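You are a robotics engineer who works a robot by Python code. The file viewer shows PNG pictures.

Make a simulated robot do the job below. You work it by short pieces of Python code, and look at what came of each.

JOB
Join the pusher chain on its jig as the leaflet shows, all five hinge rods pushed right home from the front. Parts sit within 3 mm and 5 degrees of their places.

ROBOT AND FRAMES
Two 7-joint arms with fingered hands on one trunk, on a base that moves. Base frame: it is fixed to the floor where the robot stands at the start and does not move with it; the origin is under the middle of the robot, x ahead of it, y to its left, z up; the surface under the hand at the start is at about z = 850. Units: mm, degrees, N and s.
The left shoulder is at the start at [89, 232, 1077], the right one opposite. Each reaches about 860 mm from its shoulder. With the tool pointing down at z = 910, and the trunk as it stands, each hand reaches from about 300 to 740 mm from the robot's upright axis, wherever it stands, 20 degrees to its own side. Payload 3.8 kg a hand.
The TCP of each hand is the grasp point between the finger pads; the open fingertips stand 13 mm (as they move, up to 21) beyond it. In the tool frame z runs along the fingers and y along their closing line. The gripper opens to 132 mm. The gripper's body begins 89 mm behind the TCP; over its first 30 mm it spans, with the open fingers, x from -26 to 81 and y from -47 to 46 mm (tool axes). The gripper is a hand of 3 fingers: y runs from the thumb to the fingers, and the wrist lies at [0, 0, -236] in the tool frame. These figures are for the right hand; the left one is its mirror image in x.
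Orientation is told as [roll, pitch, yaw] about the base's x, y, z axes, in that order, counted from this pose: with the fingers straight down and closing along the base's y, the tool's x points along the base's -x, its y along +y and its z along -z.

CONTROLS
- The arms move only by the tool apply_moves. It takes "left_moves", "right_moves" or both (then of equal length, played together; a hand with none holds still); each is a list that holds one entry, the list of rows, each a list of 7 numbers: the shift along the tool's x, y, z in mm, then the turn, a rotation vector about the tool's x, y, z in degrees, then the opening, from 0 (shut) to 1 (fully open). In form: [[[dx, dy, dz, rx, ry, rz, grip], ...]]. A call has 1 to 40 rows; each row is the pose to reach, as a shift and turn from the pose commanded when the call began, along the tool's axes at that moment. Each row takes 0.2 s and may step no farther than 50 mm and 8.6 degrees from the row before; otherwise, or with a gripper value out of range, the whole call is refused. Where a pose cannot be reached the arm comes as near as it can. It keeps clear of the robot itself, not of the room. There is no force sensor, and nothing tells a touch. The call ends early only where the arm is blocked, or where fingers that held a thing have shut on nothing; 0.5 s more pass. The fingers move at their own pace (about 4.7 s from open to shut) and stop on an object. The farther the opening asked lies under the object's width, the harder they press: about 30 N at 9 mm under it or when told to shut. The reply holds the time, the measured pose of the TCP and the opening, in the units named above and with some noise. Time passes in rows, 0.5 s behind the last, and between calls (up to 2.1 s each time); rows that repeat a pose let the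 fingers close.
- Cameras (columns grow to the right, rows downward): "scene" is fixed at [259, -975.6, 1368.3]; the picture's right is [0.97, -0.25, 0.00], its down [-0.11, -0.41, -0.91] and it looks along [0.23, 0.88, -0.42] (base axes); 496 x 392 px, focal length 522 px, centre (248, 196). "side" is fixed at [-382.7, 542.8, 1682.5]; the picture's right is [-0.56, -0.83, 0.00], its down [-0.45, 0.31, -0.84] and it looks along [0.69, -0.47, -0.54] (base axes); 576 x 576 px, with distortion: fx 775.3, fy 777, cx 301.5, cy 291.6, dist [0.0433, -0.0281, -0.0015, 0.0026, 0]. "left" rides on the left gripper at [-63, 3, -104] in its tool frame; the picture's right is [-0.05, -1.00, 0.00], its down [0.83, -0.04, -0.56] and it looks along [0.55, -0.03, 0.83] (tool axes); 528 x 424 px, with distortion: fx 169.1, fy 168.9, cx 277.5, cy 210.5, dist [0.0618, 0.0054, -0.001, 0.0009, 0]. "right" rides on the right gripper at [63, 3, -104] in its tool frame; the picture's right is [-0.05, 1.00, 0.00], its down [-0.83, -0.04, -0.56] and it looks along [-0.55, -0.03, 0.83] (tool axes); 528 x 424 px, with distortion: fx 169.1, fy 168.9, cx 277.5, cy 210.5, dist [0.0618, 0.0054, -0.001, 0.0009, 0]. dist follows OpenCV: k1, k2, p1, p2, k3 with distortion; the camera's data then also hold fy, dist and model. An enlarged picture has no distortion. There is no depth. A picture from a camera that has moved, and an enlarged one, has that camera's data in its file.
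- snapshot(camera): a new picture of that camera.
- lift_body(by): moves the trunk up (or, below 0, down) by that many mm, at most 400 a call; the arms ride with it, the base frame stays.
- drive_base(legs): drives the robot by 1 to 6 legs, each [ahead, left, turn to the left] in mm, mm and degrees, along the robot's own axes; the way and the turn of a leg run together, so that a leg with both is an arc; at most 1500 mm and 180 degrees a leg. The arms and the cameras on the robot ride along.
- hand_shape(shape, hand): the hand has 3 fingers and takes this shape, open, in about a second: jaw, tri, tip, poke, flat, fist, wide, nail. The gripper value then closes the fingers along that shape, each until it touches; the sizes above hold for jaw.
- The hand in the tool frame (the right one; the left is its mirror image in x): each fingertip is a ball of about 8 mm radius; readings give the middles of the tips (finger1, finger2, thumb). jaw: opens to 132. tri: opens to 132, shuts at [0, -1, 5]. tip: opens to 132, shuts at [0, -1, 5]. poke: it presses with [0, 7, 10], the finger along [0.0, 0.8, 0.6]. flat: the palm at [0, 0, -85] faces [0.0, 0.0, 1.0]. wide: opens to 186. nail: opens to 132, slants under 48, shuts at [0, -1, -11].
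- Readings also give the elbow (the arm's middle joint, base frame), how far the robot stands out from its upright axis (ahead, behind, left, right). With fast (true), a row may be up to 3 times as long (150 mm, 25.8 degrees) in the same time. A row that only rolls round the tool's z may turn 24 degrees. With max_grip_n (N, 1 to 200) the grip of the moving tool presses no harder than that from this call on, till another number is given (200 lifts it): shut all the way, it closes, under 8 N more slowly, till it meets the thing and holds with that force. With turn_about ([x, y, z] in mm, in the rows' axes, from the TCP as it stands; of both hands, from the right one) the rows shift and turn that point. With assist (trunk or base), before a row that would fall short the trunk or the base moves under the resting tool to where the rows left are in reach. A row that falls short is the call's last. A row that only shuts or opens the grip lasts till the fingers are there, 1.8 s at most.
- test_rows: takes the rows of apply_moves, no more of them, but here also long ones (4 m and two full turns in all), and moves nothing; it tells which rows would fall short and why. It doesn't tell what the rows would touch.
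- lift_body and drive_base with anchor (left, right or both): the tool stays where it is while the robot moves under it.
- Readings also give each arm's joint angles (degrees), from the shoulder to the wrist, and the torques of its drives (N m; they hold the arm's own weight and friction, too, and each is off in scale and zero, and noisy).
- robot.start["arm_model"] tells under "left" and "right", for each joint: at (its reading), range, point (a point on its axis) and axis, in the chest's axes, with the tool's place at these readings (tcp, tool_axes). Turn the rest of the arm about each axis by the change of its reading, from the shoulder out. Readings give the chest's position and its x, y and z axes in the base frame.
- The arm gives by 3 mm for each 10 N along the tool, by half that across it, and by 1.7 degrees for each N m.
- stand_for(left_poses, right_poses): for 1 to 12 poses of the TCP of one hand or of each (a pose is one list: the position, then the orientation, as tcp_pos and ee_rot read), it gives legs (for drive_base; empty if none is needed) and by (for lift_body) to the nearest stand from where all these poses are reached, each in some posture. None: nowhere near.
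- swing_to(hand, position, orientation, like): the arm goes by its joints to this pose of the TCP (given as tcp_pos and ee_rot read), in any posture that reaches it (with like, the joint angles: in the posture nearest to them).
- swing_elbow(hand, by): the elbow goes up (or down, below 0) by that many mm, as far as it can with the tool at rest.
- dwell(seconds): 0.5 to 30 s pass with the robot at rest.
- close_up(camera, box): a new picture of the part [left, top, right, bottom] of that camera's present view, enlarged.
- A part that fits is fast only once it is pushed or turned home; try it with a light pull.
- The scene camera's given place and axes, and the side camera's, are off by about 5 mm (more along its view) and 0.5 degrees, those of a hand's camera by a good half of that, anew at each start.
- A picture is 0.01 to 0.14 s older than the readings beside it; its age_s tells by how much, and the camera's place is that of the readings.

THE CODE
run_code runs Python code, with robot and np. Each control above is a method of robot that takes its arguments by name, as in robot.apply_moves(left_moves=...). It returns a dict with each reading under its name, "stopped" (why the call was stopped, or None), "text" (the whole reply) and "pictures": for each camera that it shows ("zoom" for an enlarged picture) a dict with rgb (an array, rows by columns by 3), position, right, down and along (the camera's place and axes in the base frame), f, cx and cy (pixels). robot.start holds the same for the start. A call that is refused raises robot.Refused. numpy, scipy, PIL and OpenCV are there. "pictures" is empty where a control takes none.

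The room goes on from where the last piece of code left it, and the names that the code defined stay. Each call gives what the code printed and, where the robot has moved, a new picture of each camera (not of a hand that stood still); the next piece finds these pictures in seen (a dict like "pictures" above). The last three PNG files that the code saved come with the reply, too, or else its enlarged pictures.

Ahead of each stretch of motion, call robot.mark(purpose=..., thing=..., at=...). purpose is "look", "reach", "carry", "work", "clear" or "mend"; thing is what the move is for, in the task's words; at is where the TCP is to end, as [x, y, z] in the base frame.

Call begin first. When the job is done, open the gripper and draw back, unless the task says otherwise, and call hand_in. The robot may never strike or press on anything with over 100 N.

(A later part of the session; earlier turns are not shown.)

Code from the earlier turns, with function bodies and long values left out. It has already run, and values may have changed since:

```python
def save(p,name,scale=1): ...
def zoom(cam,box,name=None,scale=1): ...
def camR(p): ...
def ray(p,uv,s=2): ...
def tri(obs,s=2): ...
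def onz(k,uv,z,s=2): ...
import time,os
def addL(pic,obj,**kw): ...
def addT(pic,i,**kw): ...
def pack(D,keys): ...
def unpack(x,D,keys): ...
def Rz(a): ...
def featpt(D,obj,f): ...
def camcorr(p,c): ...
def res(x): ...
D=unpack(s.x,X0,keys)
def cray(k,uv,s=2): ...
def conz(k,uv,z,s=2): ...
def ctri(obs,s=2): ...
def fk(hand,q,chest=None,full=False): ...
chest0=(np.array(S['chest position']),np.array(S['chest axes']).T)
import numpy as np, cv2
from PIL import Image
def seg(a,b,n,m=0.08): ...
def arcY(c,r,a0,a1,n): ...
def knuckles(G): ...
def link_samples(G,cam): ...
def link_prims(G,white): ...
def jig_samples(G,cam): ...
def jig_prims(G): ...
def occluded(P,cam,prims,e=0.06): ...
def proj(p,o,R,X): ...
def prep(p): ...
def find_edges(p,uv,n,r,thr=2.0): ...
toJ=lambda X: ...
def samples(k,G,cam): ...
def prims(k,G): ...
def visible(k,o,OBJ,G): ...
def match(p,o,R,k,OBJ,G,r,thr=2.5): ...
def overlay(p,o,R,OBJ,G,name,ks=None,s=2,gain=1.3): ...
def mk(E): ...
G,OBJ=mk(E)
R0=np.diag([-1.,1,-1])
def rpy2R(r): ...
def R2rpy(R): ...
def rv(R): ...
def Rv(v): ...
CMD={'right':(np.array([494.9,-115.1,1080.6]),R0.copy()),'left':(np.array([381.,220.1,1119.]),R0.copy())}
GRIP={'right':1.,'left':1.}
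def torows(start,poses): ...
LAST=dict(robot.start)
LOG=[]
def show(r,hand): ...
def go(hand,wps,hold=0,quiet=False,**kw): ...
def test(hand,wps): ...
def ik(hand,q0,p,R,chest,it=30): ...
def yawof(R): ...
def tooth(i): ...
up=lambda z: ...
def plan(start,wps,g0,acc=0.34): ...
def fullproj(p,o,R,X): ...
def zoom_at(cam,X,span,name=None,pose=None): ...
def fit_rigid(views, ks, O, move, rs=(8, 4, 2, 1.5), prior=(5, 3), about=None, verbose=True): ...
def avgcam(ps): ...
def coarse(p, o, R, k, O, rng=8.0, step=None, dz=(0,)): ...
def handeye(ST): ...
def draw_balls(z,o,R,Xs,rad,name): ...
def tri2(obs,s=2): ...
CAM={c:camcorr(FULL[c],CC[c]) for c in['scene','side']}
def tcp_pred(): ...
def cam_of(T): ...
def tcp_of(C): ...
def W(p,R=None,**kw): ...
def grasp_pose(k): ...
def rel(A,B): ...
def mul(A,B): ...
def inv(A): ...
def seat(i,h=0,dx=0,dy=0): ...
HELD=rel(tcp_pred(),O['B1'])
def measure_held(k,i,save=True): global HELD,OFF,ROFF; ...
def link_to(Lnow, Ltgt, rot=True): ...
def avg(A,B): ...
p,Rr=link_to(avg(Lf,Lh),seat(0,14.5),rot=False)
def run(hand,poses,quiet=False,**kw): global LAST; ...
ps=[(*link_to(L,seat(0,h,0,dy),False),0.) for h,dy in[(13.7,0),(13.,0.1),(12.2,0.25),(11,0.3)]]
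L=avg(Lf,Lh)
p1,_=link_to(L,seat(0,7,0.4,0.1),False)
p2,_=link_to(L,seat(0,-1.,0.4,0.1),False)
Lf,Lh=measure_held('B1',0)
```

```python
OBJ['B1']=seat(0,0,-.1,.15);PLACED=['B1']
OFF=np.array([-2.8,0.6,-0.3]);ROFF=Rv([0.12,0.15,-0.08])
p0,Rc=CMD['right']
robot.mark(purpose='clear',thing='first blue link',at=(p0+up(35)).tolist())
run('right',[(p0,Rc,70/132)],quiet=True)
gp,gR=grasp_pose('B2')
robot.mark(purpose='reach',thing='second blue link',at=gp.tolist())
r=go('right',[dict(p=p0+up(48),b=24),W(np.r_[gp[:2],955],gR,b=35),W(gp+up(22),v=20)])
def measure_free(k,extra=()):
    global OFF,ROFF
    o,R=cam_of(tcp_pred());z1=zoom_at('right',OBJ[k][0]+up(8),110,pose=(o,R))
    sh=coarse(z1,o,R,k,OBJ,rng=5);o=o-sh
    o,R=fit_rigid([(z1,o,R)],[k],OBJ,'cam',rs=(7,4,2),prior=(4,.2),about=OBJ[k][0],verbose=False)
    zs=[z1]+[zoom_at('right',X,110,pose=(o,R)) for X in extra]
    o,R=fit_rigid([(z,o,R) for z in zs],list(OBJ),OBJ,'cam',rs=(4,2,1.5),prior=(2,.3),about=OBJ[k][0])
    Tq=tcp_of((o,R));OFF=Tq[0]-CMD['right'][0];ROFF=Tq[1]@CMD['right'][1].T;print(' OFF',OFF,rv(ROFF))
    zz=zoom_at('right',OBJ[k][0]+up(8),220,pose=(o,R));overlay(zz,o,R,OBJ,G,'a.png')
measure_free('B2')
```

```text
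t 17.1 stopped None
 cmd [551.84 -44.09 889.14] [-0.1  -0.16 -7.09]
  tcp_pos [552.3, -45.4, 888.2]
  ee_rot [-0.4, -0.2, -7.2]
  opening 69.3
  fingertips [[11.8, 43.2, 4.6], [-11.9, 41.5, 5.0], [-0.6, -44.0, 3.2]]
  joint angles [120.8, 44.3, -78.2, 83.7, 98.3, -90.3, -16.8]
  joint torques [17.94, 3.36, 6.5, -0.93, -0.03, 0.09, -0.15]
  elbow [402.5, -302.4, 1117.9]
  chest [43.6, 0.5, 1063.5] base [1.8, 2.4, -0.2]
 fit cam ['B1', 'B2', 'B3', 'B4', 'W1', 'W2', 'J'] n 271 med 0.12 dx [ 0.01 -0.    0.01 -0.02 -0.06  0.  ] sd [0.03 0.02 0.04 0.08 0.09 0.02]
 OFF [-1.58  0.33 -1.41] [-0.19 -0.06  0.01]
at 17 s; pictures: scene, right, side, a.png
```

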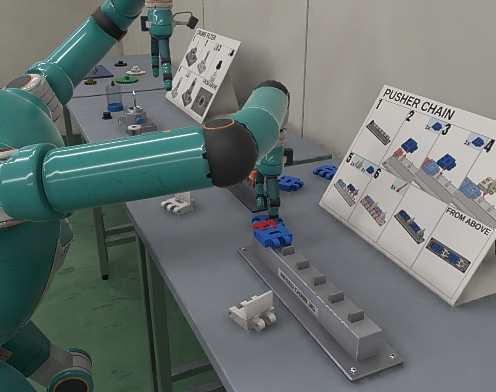

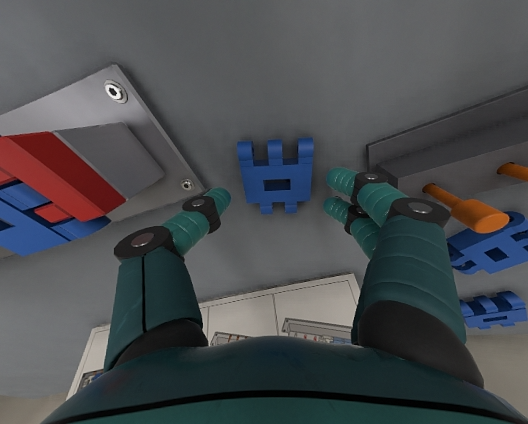

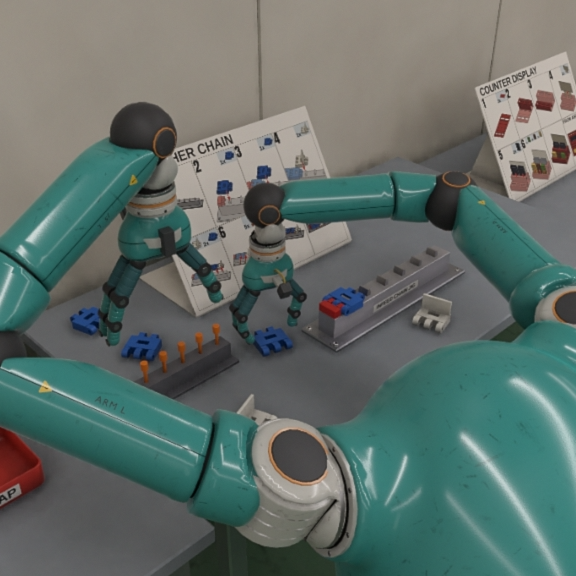

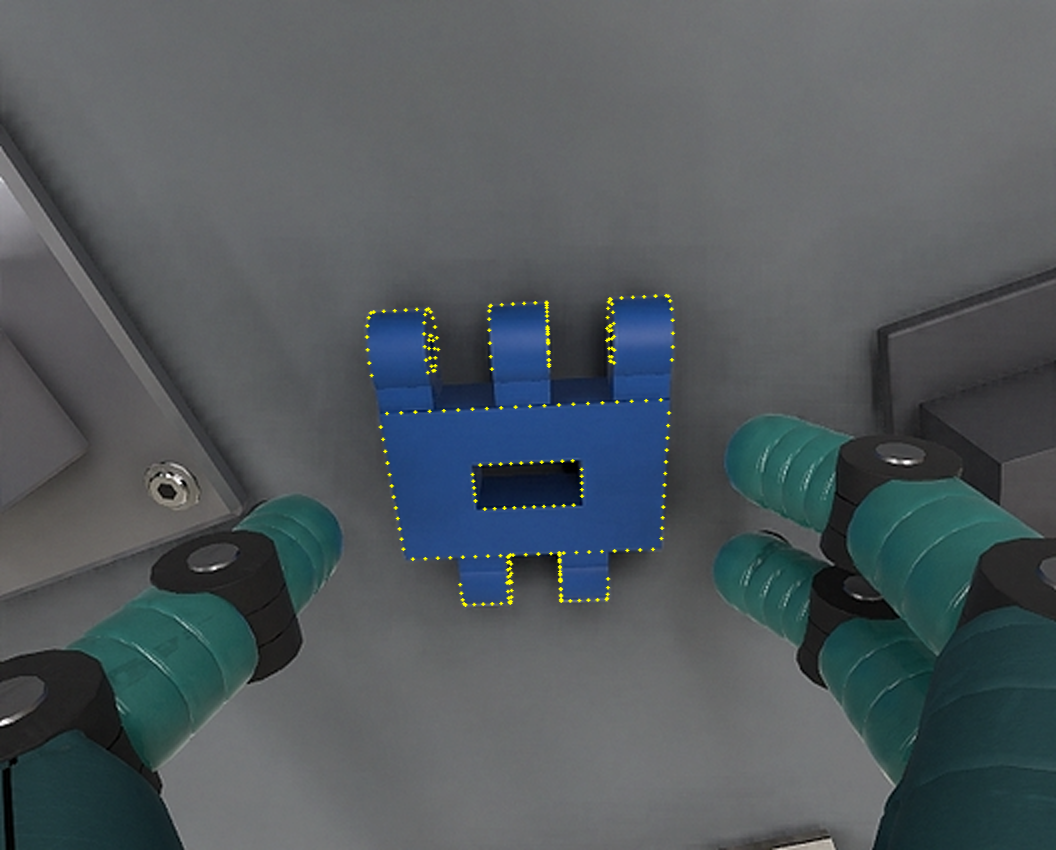

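```python
HELD0=(np.array([0.04,-0.97,16.22]),R0@Rv([-0.58,-0.1,0.09]))
def measure_held(k,i,save=True,side=True):
    global HELD,OFF,ROFF
    Tp=tcp_pred();o,R=cam_of(Tp);O=dict(OBJ);O[k]=mul(Tp,HELD)
    z1=zoom_at('right',O[k][0]+up(8),100,pose=(o,R))
    O[k]=fit_rigid([(z1,o,R)],[k],O,k,rs=(12,8,5,3,2,1.5));HELD=rel(Tp,O[k]);print(' held',HELD[0],rv(R0@HELD[1]))
    z2=zoom_at('scene',O[k][0],150);z3=zoom_at('side',O[k][0],175)
    sh=coarse(z2,*CAM['scene'],k,O,rng=4);O[k]=(O[k][0]+sh,O[k][1])
    Rk=O[k][1];V=[(z2,*CAM['scene'])]+([(z3,*CAM['side'])] if side else [])
    O[k]=fit_rigid(V,[k],O,k,rs=(8,6,4,3,2),prior=(3,.3),verbose=False)
    Tq=mul((O[k][0],Rk),inv(HELD));o,R=cam_of(Tq)
    zs=[z1,zoom_at('right',seat(i,8,-55)[0],100,pose=(o,R)),zoom_at('right',seat(i,5,75)[0],110,pose=(o,R))]
    if i>=2: zs.append(zoom_at('right',seat(i,10,-100)[0],90,pose=(o,R)))
    for it in range(2):
        o,R=fit_rigid([(z,o,R) for z in zs],['J']+PLACED,O,'cam',rs=(8,6,4,2) if it==0 else (2,1.5),prior=(1,.3),about=O[k][0],verbose=it==1)
        O[k]=mul(tcp_of((o,R)),HELD)
    d=rel(seat(i),O[k]);print('HAND: link rel seat',d[0],rv(d[1]))
    Lf=fit_rigid(V,[k],O,k,rs=(3,2,1.5),prior=(3,.3))
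    d=rel(seat(i),Lf);print('FIXED: link rel seat',d[0],rv(d[1]))
    Tq=tcp_of((o,R));OFF=Tq[0]-CMD['right'][0];ROFF=Tq[1]@CMD['right'][1].T;print(' OFF',OFF,rv(ROFF))
    zz=zoom_at('right',O[k][0],190,pose=(o,R));overlay(zz,o,R,O,G,'a.png',s=2 if save else 1)
    if save: overlay(z2,*CAM['scene'],O,G,'b.png')
    return Lf,O[k]
def grip_link(k):
    gp,gR=grasp_pose(k)
    ps=plan(CMD['right'],[W(gp,gR,v=12)],GRIP['right']);ps+=[(ps[-1][0],ps[-1][1],0.)]*2
    r=run('right',ps,quiet=True,max_grip_n=15);print('opening',r['right_opening'],r['right_fingertips']);assert 47<r['right_opening']<56
grip_link('B2')
HELD=HELD0;p0=CMD['right'][0]
OFF=np.array([-3.2,0.8,0.6]);ROFF=Rv([0.14,0.21,-0.08])
T=mul(seat(1,19),inv(HELD))
robot.mark(purpose='carry',thing='second blue link',at=mul(seat(1),inv(HELD))[0].tolist())
r=go('right',[dict(p=p0+up(92),b=45),W(T[0]+up(20),T[1],b=20),W(T[0],v=10)])
Lf,Lh=measure_held('B2',1)
```

```text
opening 50.0 [[11.5, 32.6, 4.8], [-11.9, 33.1, 5.1], [-0.5, -33.9, 4.4]]
t 23.3 stopped None
 cmd [ 529.62 -235.72  935.17] [  0.76  -0.07 -80.08]
  tcp_pos [526.7, -234.4, 934.5]
  ee_rot [0.7, -0.1, -79.9]
  opening 49.9
  fingertips [[11.5, 32.6, 4.8], [-11.9, 33.1, 5.1], [-0.5, -33.9, 4.4]]
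  joint angles [121.0, 75.4, -78.6, 99.6, 104.0, -92.0, 41.6]
  joint torques [14.37, 2.37, 6.82, -1.85, 0.02, 0.02, -0.24]
  elbow [317.3, -449.9, 1148.5]
  chest [43.8, 0.7, 1062.8] base [1.8, 2.4, -0.2]
 fit B2 ['B2'] n 224 med 0.16 dx [ 1.15 -0.82  0.48 -0.15 -0.09 -0.13] sd [0.02 0.03 0.04 0.06 0.07 0.02]
 held [-0.97  0.02 15.75] [-0.52 -0.26 -0.04]
 fit cam ['J', 'B1'] n 331 med 0.15 dx [-0.   -0.   -0.   -0.   -0.01  0.  ] sd [0.02 0.01 0.03 0.02 0.08 0.01]
HAND: link rel seat [ 0.35  0.47 18.6 ] [ 0.18 -0.19  0.24]
 fit B2 ['B2'] n 392 med 0.09 dx [ 0.02  0.22  0.   -0.08  0.05 -0.07] sd [0.02 0.02 0.01 0.04 0.04 0.03]
FIXED: link rel seat [ 0.14  0.52 18.6 ] [ 0.12 -0.25  0.16]
 OFF [-3.87  1.36 -0.28] [0.14 0.09 0.29]
at 23 s; pictures: scene, right, side, a.png, b.png
```

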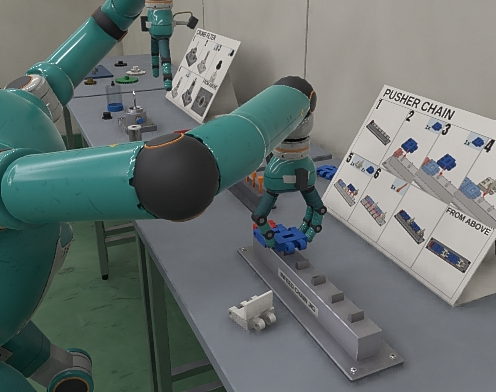

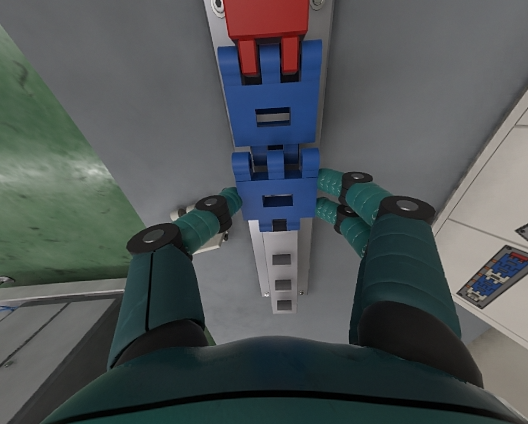

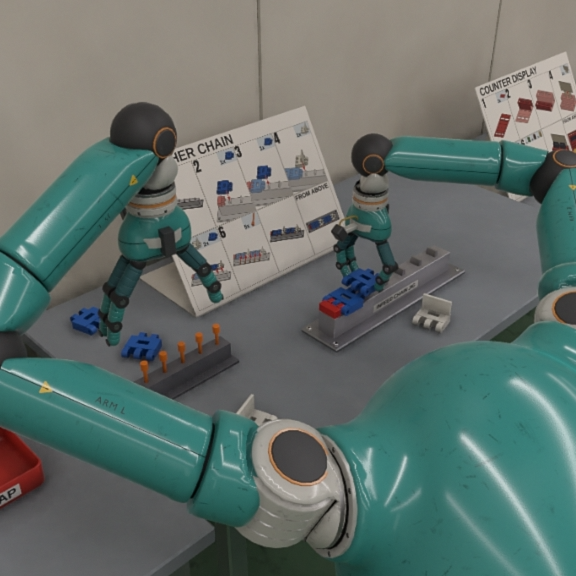

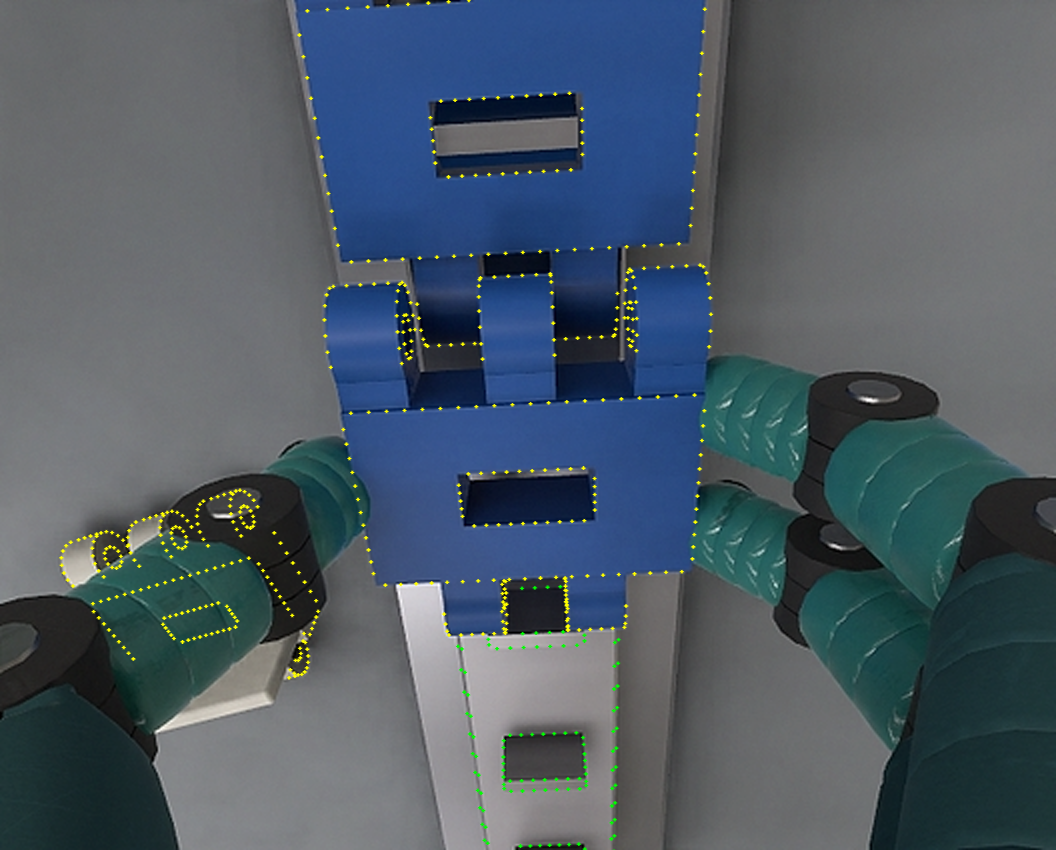

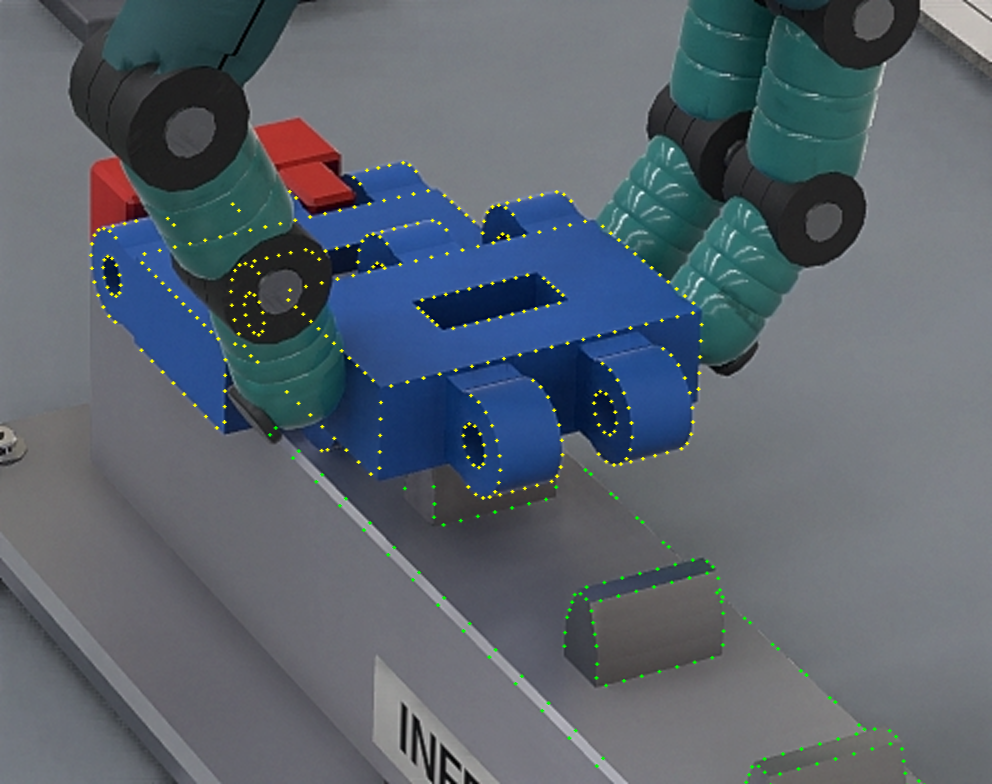

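```python
def start_on(i,L,dy=0.05):
    p1,R1=link_to(L,seat(i,15,0.4,dy));p2,_=link_to(L,seat(i,11,0.4,dy))
    return go('right',[dict(p=p1,R=R1,v=2.5),dict(p=p2,v=1.5)],quiet=True)
start_on(1,avg(Lf,Lh))
Lf,Lh=measure_held('B2',1,False)
```

```text
fit B2 ['B2'] n 211 med 0.13 dx [-0.03  0.02  0.01  0.16 -0.01  0.07] sd [0.02 0.03 0.04 0.07 0.08 0.02]
 held [-0.94 -0.01 15.75] [-0.48 -0.1   0.03]
 fit cam ['J', 'B1'] n 345 med 0.26 dx [-0.01  0.03  0.05  0.02  0.    0.  ] sd [0.02 0.03 0.06 0.03 0.08 0.01]
HAND: link rel seat [ 1.11  1.31 10.6 ] [ 0.36 -0.07 -0.24]
 fit B2 ['B2'] n 366 med 0.08 dx [-0.27  0.18  0.15 -0.12  0.26  0.01] sd [0.02 0.02 0.01 0.04 0.05 0.03]
FIXED: link rel seat [ 0.89  1.08 10.75] [ 0.08 -0.14 -0.22]
 OFF [-2.55  1.02 -0.69] [-0.07 -0.24 -0.06]
at 25 s; pictures: scene, right, side, a.png
```

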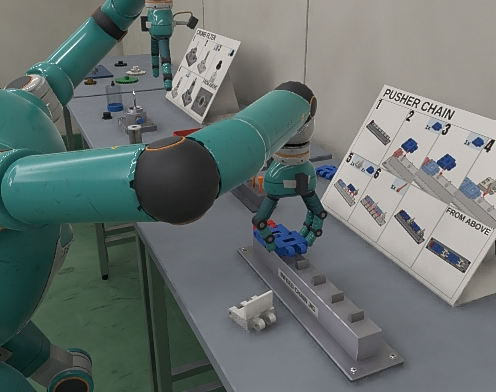

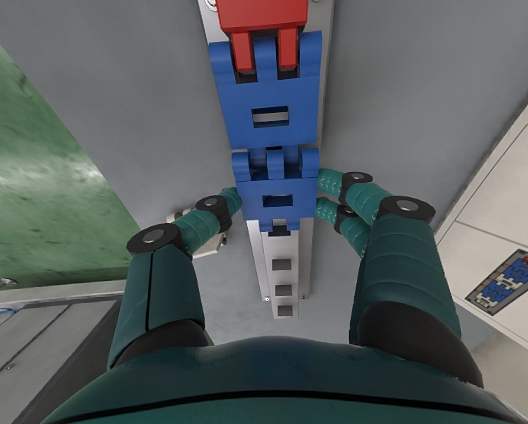

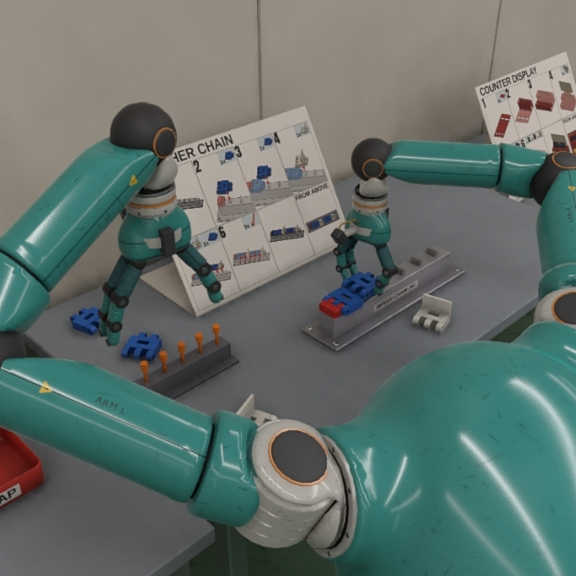

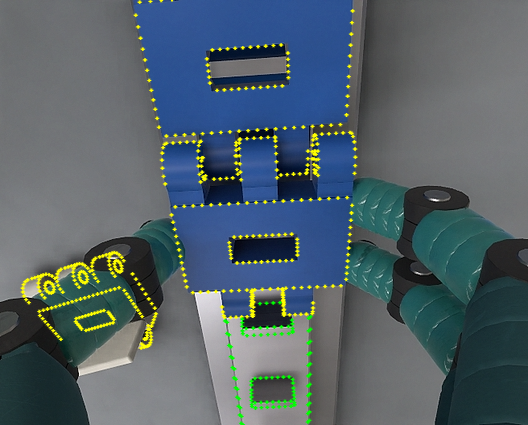

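```python
def lower_home(i,L,dx=0.3,dy=0.):
    p1,_=link_to(L,seat(i,7,dx,dy),False);p2,_=link_to(L,seat(i,-1.,dx,dy),False)
    return go('right',[dict(p=p1,v=3),dict(p=p2,v=3)])
lower_home(1,Lf,.4,.1)
Lf,Lh=measure_held('B2',1)
```

```text
t 26.1 stopped None
 cmd [ 528.22 -235.69  915.83] [  0.61   0.15 -80.27]
  tcp_pos [526.6, -234.6, 915.1]
  ee_rot [0.6, 0.0, -80.3]
  opening 50.0
  fingertips [[11.5, 32.6, 4.8], [-11.9, 33.1, 5.1], [-0.5, -33.9, 4.4]]
  joint angles [119.2, 75.4, -79.7, 100.7, 102.8, -89.4, 42.3]
  joint torques [13.44, 2.91, 6.25, -1.69, -0.31, -0.31, -0.16]
  elbow [318.7, -452.9, 1143.8]
  chest [42.9, -0.5, 1062.7] base [1.8, 2.4, -0.2]
 fit B2 ['B2'] n 143 med 0.14 dx [-0.02  0.12  0.03  0.1   0.1  -0.02] sd [0.02 0.04 0.05 0.08 0.09 0.03]
 held [-0.82 -0.01 15.71] [-0.56  0.01  0.01]
 fit cam ['J', 'B1'] n 390 med 0.22 dx [-0.01  0.    0.01 -0.    0.01  0.  ] sd [0.02 0.02 0.04 0.02 0.07 0.01]
HAND: link rel seat [0.23 0.3  0.05] [ 0.33  0.1  -0.23]
 fit B2 ['B2'] n 284 med 0.12 dx [ 0.02  0.01 -0.02  0.09  0.21  0.01] sd [0.02 0.03 0.02 0.05 0.05 0.04]
FIXED: link rel seat [0.22 0.33 0.03] [ 0.14  0.21 -0.22]
 OFF [-2.63  1.27  0.48] [-0.02 -0.29 -0.03]
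at 26 s; pictures: scene, right, side, a.png, b.png
```

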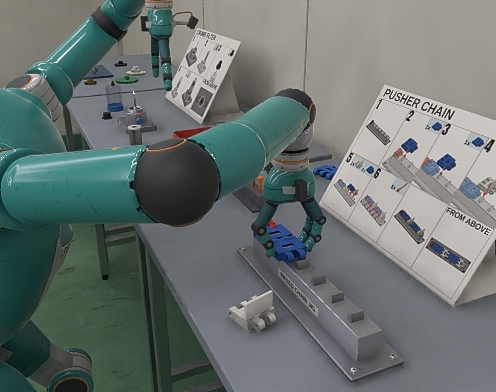

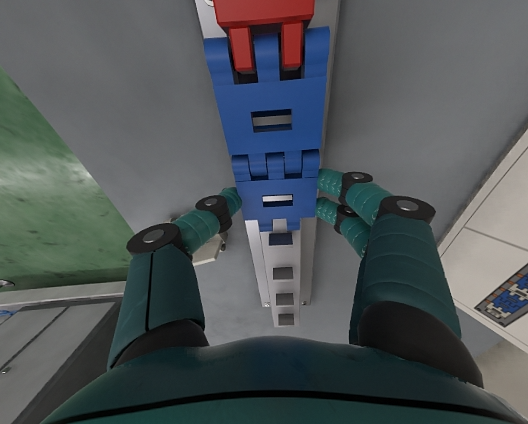

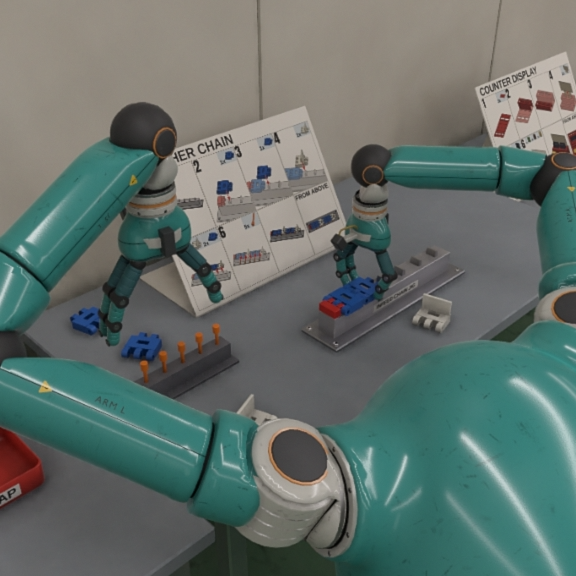

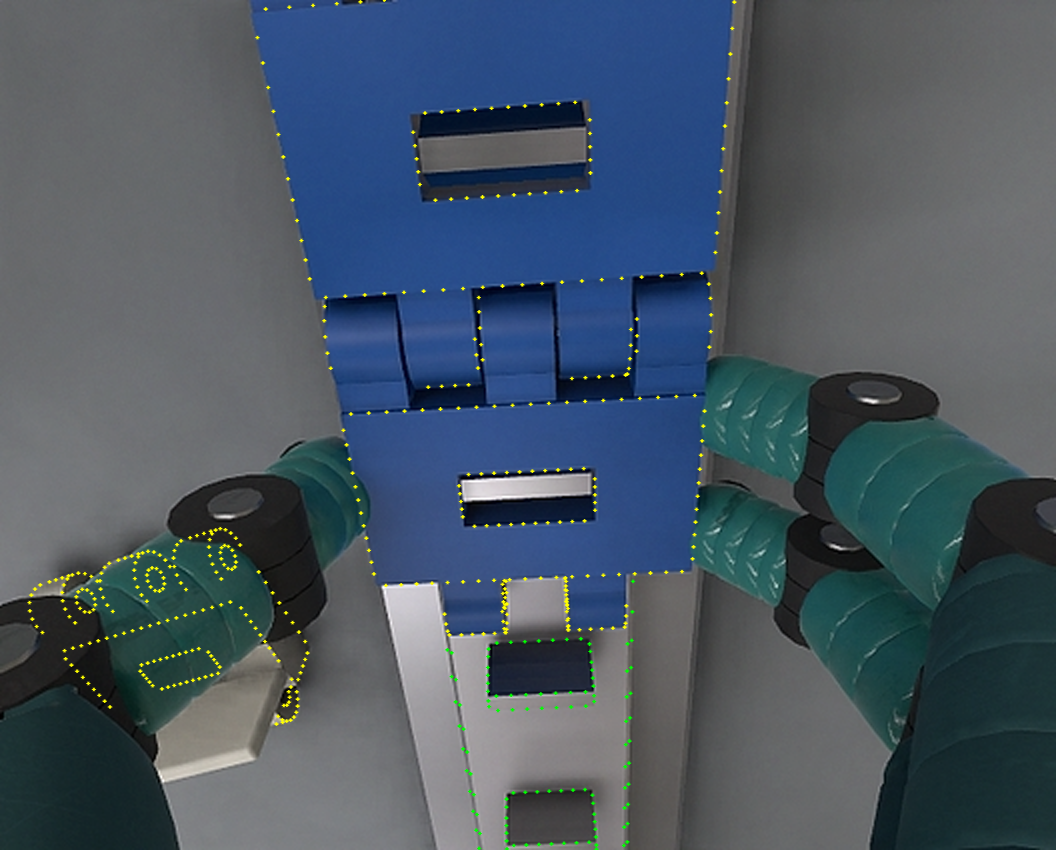

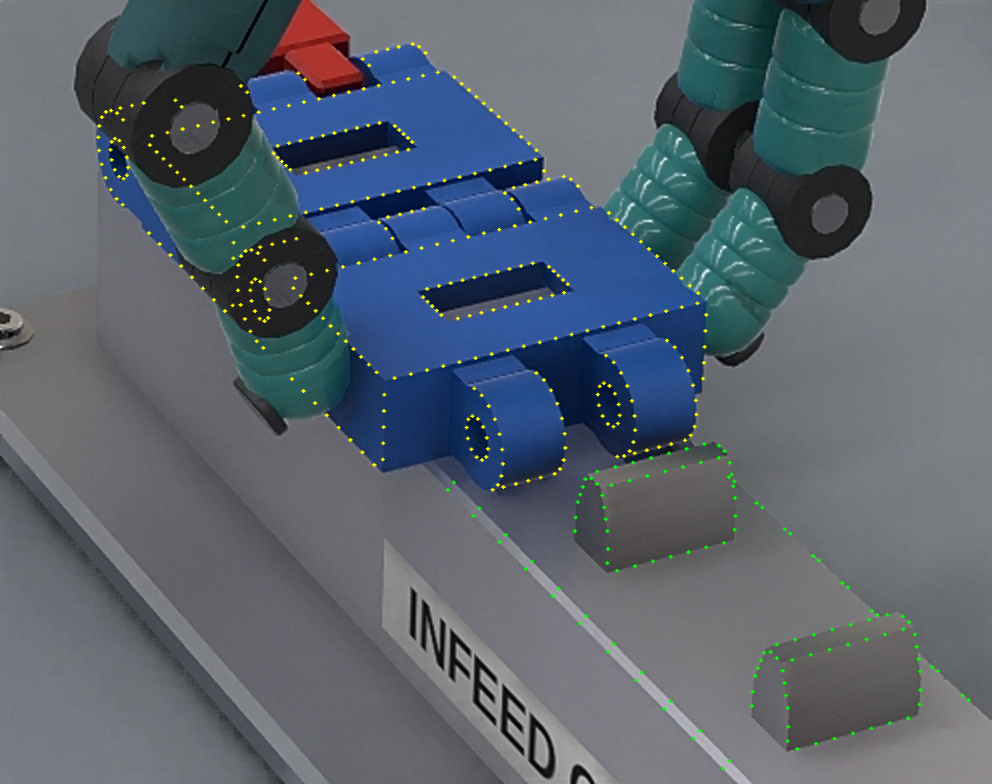

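```python
OBJ['B2']=seat(1,0,.1,.2);PLACED=['B1','B2']
RODS={k:np.r_[D[k]+[0.9,0.4],924.] for k in['r1','r2','r3','r4','r5']}
Xj,Yj=OBJ['J'][1][:,0],OBJ['J'][1][:,1]
RINS=np.array([[0,0,1.],np.cross(Yj,[0,0,1.]),Yj]).T
def hole(i,y=0): return tooth(i)+Xj*25+Yj*(y-G['W']/2)+up(8.05)
def chest_at(b): return np.r_[b[:2],0]+Rz(b[2])@chest0[0],Rz(b[2])@chest0[1]
def sim(b,seq,q0,pr=True):
    ch=chest_at(b);q=np.array(q0,float);cur=fk('right',q,ch);U,_,V=np.linalg.svd(cur[1]);cur=(cur[0],U@V)
    for name,p,R in seq:
        em=0;dm=0
        for pp,RR,g in plan(cur,[dict(p=p,R=R)],1,acc=5):
            qn,e=ik('right',q,pp,RR,ch);em=max(em,e);dm=max(dm,abs(qn-q).max());q=qn
        cur=(p,R)
        if pr: print('  ',name,np.round(q),'err %.1f step %.0f'%(em,dm),'elbow',np.round(fk('right',q,ch,True)[2][3]))
def tst(b,seq):
    B=(np.r_[b[:2],0],Rz(b[2]));ps=[(*rel(B,(p,R)),0.) for n,p,R in seq]
    print('  ',robot.test_rows(right_moves=[torows(CMD['right'],ps)])['text'].split('right fingertips')[0])
RJ=OBJ['J'][1]@R0
seqL=[('B4',grasp_pose('B4')[0]+up(60),grasp_pose('B4')[1]),('B4',*grasp_pose('B4')),('T4',tooth(3)+up(50),RJ),('B3',*grasp_pose('B3')),('T5',tooth(4)+up(40),RJ),('W1',*grasp_pose('W1')),('T6',tooth(5)+up(40),RJ)]
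seqR=[('r1',RODS['r1']+up(50),Rz(-110)@R0),('h0pre',hole(0,-80),RINS),('h0',hole(0,-10),RINS),('h0pre',hole(0,-80),RINS),('r5',RODS['r5']+up(50),Rz(-110)@R0),('h4pre',hole(4,-80),RINS),('h4',hole(4,-10),RINS)]
for b in[(42,126,30),(8,71,45),(0,150,10),(-60,150,10)]:
    print(b);b=np.array(b,float)
    if b[2]>20: sim(b,seqL,LAST['right_joint angles']);tst(b,seqL)
    sim(b,seqR,LAST['right_joint angles']);tst(b,seqR)
```

```text
(42, 126, 30)
   B4 [120.  53. -79.  40.  97. -97. -72.] err 0.0 step 12 elbow [ 553.   16. 1125.]
   B4 [114.  54. -80.  44.  97. -91. -70.] err 0.0 step 3 elbow [ 558.    6. 1097.]
   T4 [119. 147. -90.  99. 103. -98.  -2.] err 3.1 step 13 elbow [ 252. -346. 1142.]
   B3 [120.  78. -91.  95. 103. -81.  28.] err 0.0 step 7 elbow [ 540. -121. 1143.]
   T5 [117. 146. -93.  89. 103. -95. -12.] err 0.0 step 7 elbow [ 257. -345. 1146.]
   W1 [ 40. 147. -92. 109. 164. -44. -63.] err 46.8 step 35 elbow [ 329. -233. 1295.]
   T6 [ 45. 142. -87.  76. 160. -66. -47.] err 38.2 step 10 elbow [ 339. -254. 1272.]
   right hand would fall short: row 3, 6, 7 (row 3: joint 2 at its end (1 is at the shoulder); short by 11.0 mm and 2.0 degrees; another posture of the arm reaches the last pose; with assist the robot looks for a place from which the rows are in reach)

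   r1 [126. 101. -78. 120. 112. -96.  99.] err 0.0 step 7 elbow [ 475. -228. 1169.]
   h0pre [ 166.  147.  -66.  144.   99. -115.  135.] err 289.8 step 47 elbow [ 303. -342. 1030.]
   h0 [ 131.  147. -147.  144.  -22.  -61.  172.] err 277.0 step 108 elbow [ 256. -353. 1079.]
   h0pre [ 123.  147. -147.  144.  -24.  -58.  172.] err 267.4 step 5 elbow [ 246. -353. 1104.]
   r5 [-20. 147.  61. 101. 126. -79. 102.] err 253.5 step 89 elbow [ 469.  -91. 1250.]
   h4pre [-29.   9.  79. 102. 141. -53.  10.] err 39.2 step 29 elbow [  16. -247.  884.]
   h4 [-26.  16.  75. 103. 137. -44.  13.] err 0.0 step 5 elbow [  51. -272.  878.]
   right hand would fall short: row 2, 3, 4, 5, 6, 7 (row 2: joint 4 at its end (1 is at the shoulder); short by 258.0 mm and 86.0 degrees; another posture of the arm reaches the last pose; with assist the robot looks for a place from which the rows are in reach)

(8, 71, 45)
   B4 [116.  68. -80.  40.  98. -97. -72.] err 0.0 step 15 elbow [ 553.   16. 1125.]
   B4 [110.  69. -80.  44.  99. -90. -70.] err 0.0 step 3 elbow [ 558.    6. 1099.]
   T4 [ 46. 147. -96.  84. 164. -69. -40.] err 47.0 step 59 elbow [ 367. -218. 1290.]
   B3 [115.  93. -90.  95. 103. -81.  28.] err 49.9 step 59 elbow [ 540. -121. 1142.]
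   T5 [  51.  147. -104.   82.  164.  -66.  -45.] err 34.6 step 35 elbow [ 359. -231. 1285.]
   W1 [  44.  147. -108.  109.  164.  -43.  -60.] err 62.8 step 8 elbow [ 367. -217. 1291.]
   T6 [  57.  147. -110.   76.  164.  -65.  -50.] err 56.0 step 8 elbow [ 349. -246. 1276.]
   right hand would fall short: row 3, 4, 5, 6, 7 (row 3: joint 2 at its end (1 is at the shoulder); short by 148.0 mm and 26.0 degrees; another posture of the arm reaches the last pose; with assist the robot looks for a place from which the rows are in reach)

   r1 [123. 115. -78. 120. 111. -97.  99.] err 0.0 step 6 elbow [ 477. -227. 1162.]
   h0pre [ 148.  147.  -64.  144.   92. -115.  149.] err 318.8 step 15 elbow [ 353. -331. 1075.]
   h0 [ 131.  147. -147.  144.  -18.  -84.  172.] err 301.6 step 91 elbow [ 338. -337. 1080.]
   h0pre [ 123.  147. -147.  144.  -17.  -81.  172.] err 300.2 step 4 elbow [ 330. -338. 1101.]
   r5 [ 159.   87. -120.  111.  117.  -83.  110.] err 287.0 step 78 elbow [ 511.  -99. 1232.]
   h4pre [ 109.  147. -147.  144.  -17.  -94.  172.] err 335.8 step 98 elbow [ 318. -335. 1144.]
   h4 [ 116.  147. -147.  144.  -19.  -96.  172.] err 320.0 step 4 elbow [ 323. -338. 1122.]
   right hand would fall short: row 2, 3, 4, 5, 6, 7 (row 2: joint 2, 4 at its end (1 is at the shoulder); short by 256.0 mm and 88.0 degrees; another posture of the arm reaches the last pose; with assist the robot looks for a place from which the rows are in reach)

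(0, 150, 10)
   r1 [128.  68. -81.  94. 108. -95.  84.] err 0.0 step 7 elbow [ 406. -198. 1174.]
   h0pre [ 101.  140. -147.  141.   87.   62.   67.] err 29.1 step 78 elbow [  57. -366. 1162.]
   h0 [ 109.  131. -143.  138.  102.   59.   61.] err 0.0 step 8 elbow [ 111. -379. 1143.]
   h0pre [ 101.  140. -147.  141.   87.   62.   67.] err 0.0 step 8 elbow [  61. -367. 1164.]
   r5 [-43. 147.  90. 102. 112. -72.  92.] err 96.1 step 92 elbow [ 363. -202. 1193.]
   h4pre [-11.  32.  62. 103. 125. -43.  22.] err 72.0 step 18 elbow [ -22. -297.  850.]
   h4 [ -5.  40.  55. 100. 120. -36.  25.] err 0.0 step 4 elbow [  25. -319.  852.]
   right hand would fall short: row 2, 3, 4, 5, 6 (row 2: joint 4 at its end (1 is at the shoulder); short by 183.0 mm and 59.0 degrees; another posture of the arm reaches the last pose; with assist the robot looks for a place from which the rows are in reach)

(-60, 150, 10)
   r1 [127.  62. -82.  77. 105. -97.  74.] err 0.0 step 6 elbow [ 363. -164. 1167.]
   h0pre [ 138.  147. -136.  143.   -8.  -29.  172.] err 89.4 step 37 elbow [ -12. -376. 1067.]
   h0 [ 153.  147. -146.  133.  -11.  -22.  172.] err 70.8 step 9 elbow [  14. -377. 1026.]
   h0pre [ 138.  147. -136.  143.   -8.  -29.  172.] err 89.4 step 9 elbow [ -12. -376. 1067.]
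   r5 [ 147.   40. -114.   66.  131.  -81.   75.] err 69.2 step 46 elbow [ 348.  -33. 1237.]
   h4pre [ 150.  147. -133.   84.  164.  -36.    3.] err 79.6 step 57 elbow [  10. -378. 1039.]
   h4 [ 161.  147. -141.   87.  164.  -25.    0.] err 62.6 step 8 elbow [  32. -376. 1012.]
   right hand would fall short: row 2, 3, 4, 5, 6, 7 (row 2: joint 2, 4, 7 at its end (1 is at the shoulder); short by 71.0 mm and 23.0 degrees; another posture of the arm reaches the last pose; with assist the robot looks for a place from which the rows are in reach)
at 26 s; pictures: scene, side
```

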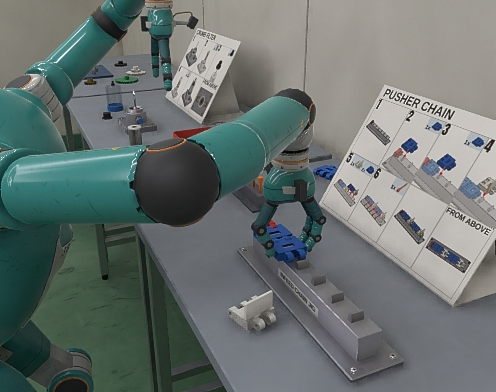

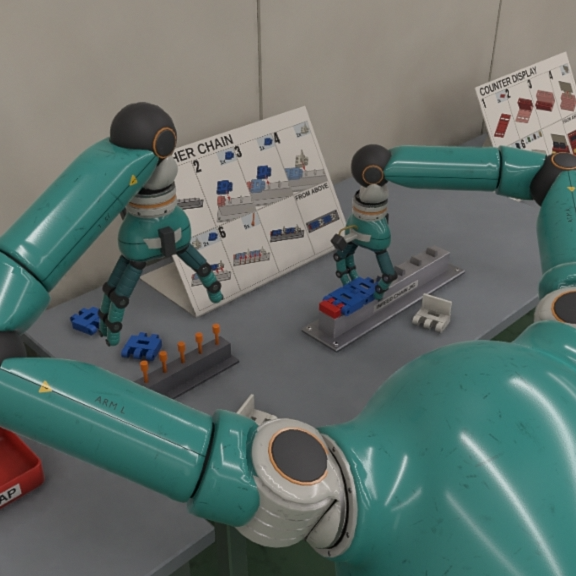

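```python
def tst2(hand,b,seq):
    B=(np.r_[b[:2],0],Rz(b[2]));ps=[(*rel(B,(p,R)),0.) for n,p,R in seq]
    try: t=robot.test_rows(**{hand+'_moves':[torows(CMD[hand],ps)]})['text']
    except robot.Refused as e: return 'REF '+str(e)
    return t.split('\n')[0].replace(' (1 is at the shoulder)','').replace('hand would fall short','').split('; with assist')[0][:150]
def base_for(hand,sh,th): return np.r_[np.array(sh)-(Rz(th)@[89,232 if hand=='left' else -232,0])[:2],th]
t0=time.time()
for hand,ths in(('right',(0,-20)),('left',(-20,0))):
  for sh in[(-30,30),(0,-50),(50,-100)]:
    for th in ths:
      for roll in((0,-45,) if hand=='right' else (0,45,-45)):
        b=base_for(hand,sh,th)
        Ri=RINS@Rz(roll+(180 if hand=='left' else 0));Rp=Rv(-Xj*90)@Ri
        if hand=='right': Rp=Rz(-110)@R0
        seq=[('r1',RODS['r1']+up(50),Rp),('h0pre',hole(0,-75),Ri),('h0',hole(0,-10),Ri),('h0pre',hole(0,-50),Ri),('r5',RODS['r5']+up(50),Rp),('h4pre',hole(4,-75),Ri),('h4',hole(4,-10),Ri)]
        print(hand,sh,th,roll,tst2(hand,b,seq),round(time.time()-t0),flush=True)
```

```text
right (-30, 30) 0 0 right : row 2, 3, 4, 5, 6 (row 2: joint 3, 5 at its end; short by 76.0 mm and 24.0 degrees; another posture of the arm reaches the last pose 1
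right (-30, 30) 0 -45 right : row 2, 3, 4, 5, 6, 7 (row 2: joint 3, 7 at its end; short by 56.0 mm and 16.0 degrees; another posture of the arm reaches the last pose 2
right (-30, 30) -20 0 every row is in reach 2
right (-30, 30) -20 -45 every row is in reach 3
right (0, -50) 0 0 right : row 2, 3, 4, 5, 6, 7 (row 2: joint 3, 7 at its end; short by 75.0 mm and 24.0 degrees; another posture of the arm reaches the last pose 3
right (0, -50) 0 -45 right : row 2, 3, 4, 5 (row 2: joint 3, 7 at its end; short by 39.0 mm and 11.0 degrees; another posture of the arm reaches the last pose 4
right (0, -50) -20 0 every row is in reach 5
right (0, -50) -20 -45 every row is in reach 5
right (50, -100) 0 0 every row is in reach 6
right (50, -100) 0 -45 right : row 5, 6 (row 5: joint 2 at its end; short by 173.0 mm and 36.0 degrees; another posture of the arm reaches the last pose 7
right (50, -100) -20 0 right : row 5 (row 5: the arm would meet the other arm; short by 21.0 mm and 5.0 degrees; another posture of the arm reaches the last pose 8
right (50, -100) -20 -45 right : row 2, 3, 5, 6 (row 2: joint 4 at its end; short by 133.0 mm and 37.0 degrees; another posture of the arm reaches the last pose 9
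left (-30, 30) -20 0 every row is in reach 9
left (-30, 30) -20 45 every row is in reach 10
left (-30, 30) -20 -45 every row is in reach 10
left (-30, 30) 0 0 every row is in reach 10
left (-30, 30) 0 45 every row is in reach 11
left (-30, 30) 0 -45 every row is in reach 11
left (0, -50) -20 0 every row is in reach 12
left (0, -50) -20 45 every row is in reach 12
left (0, -50) -20 -45 every row is in reach 12
left (0, -50) 0 0 every row is in reach 13
left (0, -50) 0 45 every row is in reach 13
left (0, -50) 0 -45 every row is in reach 14
left (50, -100) -20 0 left : row 2, 3, 4, 5 (row 2: joint 4 at its end; short by 136.0 mm and 38.0 degrees; another posture of the arm reaches the last pose 15
left (50, -100) -20 45 left : row 2, 3, 4, 5 (row 2: joint 4 at its end; short by 136.0 mm and 38.0 degrees; another posture of the arm reaches the last pose 16
left (50, -100) -20 -45 left : row 2, 3, 4, 5 (row 2: joint 4 at its end; short by 142.0 mm and 42.0 degrees; another posture of the arm reaches the last pose 16
left (50, -100) 0 0 left : row 2, 3, 4, 5 (row 2: joint 4 at its end; short by 136.0 mm and 38.0 degrees; another posture of the arm reaches the last pose 17
left (50, -100) 0 45 left : row 2, 3, 4, 5 (row 2: joint 4 at its end; short by 136.0 mm and 38.0 degrees; another posture of the arm reaches the last pose 18
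left (50, -100) 0 -45 left : row 2, 3, 4, 5 (row 2: joint 4 at its end; short by 135.0 mm and 39.0 degrees; another posture of the arm reaches the last pose 19
at 26 s; pictures: scene, side
```

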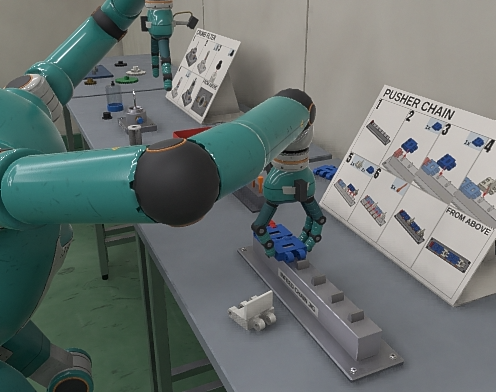

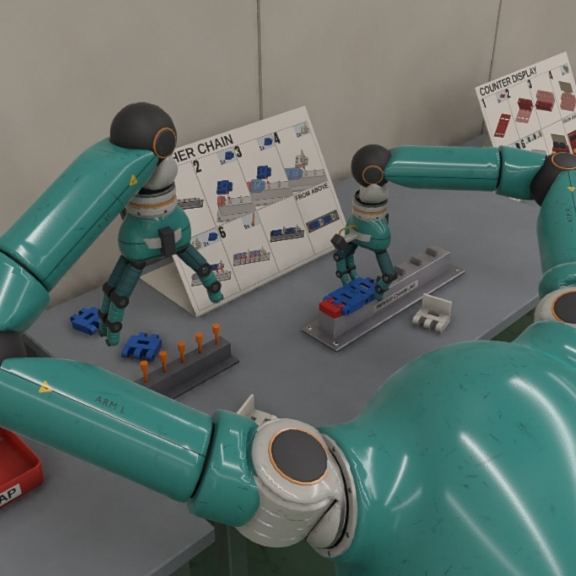

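```python
gp,gR=grasp_pose('W2')
print(tst2('left',np.zeros(3),[('',gp+up(90),gR),('',gp,gR),('',gp+up(110),gR),('',np.array([480,80,990.]),Rz(-30)@R0)]))
print(tst2('right',np.zeros(3),[('',CMD['right'][0]+up(50),RJ),('',np.array([340,-330,1000.]),RJ)]))
seqL=[('T3',tooth(2)+up(70),RJ),('T3',tooth(2)+up(15),RJ),('B4',grasp_pose('B4')[0]+up(100),grasp_pose('B4')[1]),('B4',*grasp_pose('B4')),('T4',tooth(3)+up(70),RJ),('B3',*grasp_pose('B3')),('T5',tooth(4)+up(70),RJ),('W1',*grasp_pose('W1')),('T6',tooth(5)+up(70),RJ)]
for sh,th in[((230,20),-25),((240,10),-25),((250,0),-20)]:
    b=base_for('left',sh,th);print(b,tst2('left',b,seqL))
z=zoom('right',[0,0,230,424],'a.png',2);z=zoom('left',[0,180,528,424],'b.png',2)
pl=robot.snapshot(camera='left')['pictures']['left'];pr=robot.snapshot(camera='right')['pictures']['right']
def fullray(p,uv):
    K=np.array([[p['f'],0,p['cx']],[0,p.get('fy',p['f']),p['cy']],[0,0,1.]]);x=cv2.undistortPoints(np.array([[uv]],float),K,np.array(p.get('dist',np.zeros(5)),float))[0,0]
    return np.array(p['position']),camR(p)@np.r_[x,1]
for p,uv in[(pl,(452,295)),(pl,(490,240)),(pl,(527,222)),(pr,(115,285)),(pr,(0,308))]:
    o,d=fullray(p,uv);print(uv,o-d*o[2]/d[2],o-d*(o[2]-850)/d[2])
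```

```text
every row is in reach
every row is in reach
[  51.29 -152.65  -25.  ] every row is in reach
[  61.29 -162.65  -25.  ] every row is in reach
[  87.02 -187.57  -20.  ] every row is in reach
(452, 295) [-1462.44 -1927.19     0.  ] [-139.67 -433.36  850.  ]
(490, 240) [ -594.28 -1730.17     0.  ] [ 125.65 -373.15  850.  ]
(527, 222) [ -383.74 -1840.54     0.  ] [ 189.99 -406.88  850.  ]
(115, 285) [ -793.09 -1838.76     0.  ] [ 300.6  -450.32  850.  ]
(0, 308) [-1773.1 -2181.9     0. ] [ 137.11 -507.56  850.  ]
at 26 s; pictures: scene, side, a.png, b.png
```

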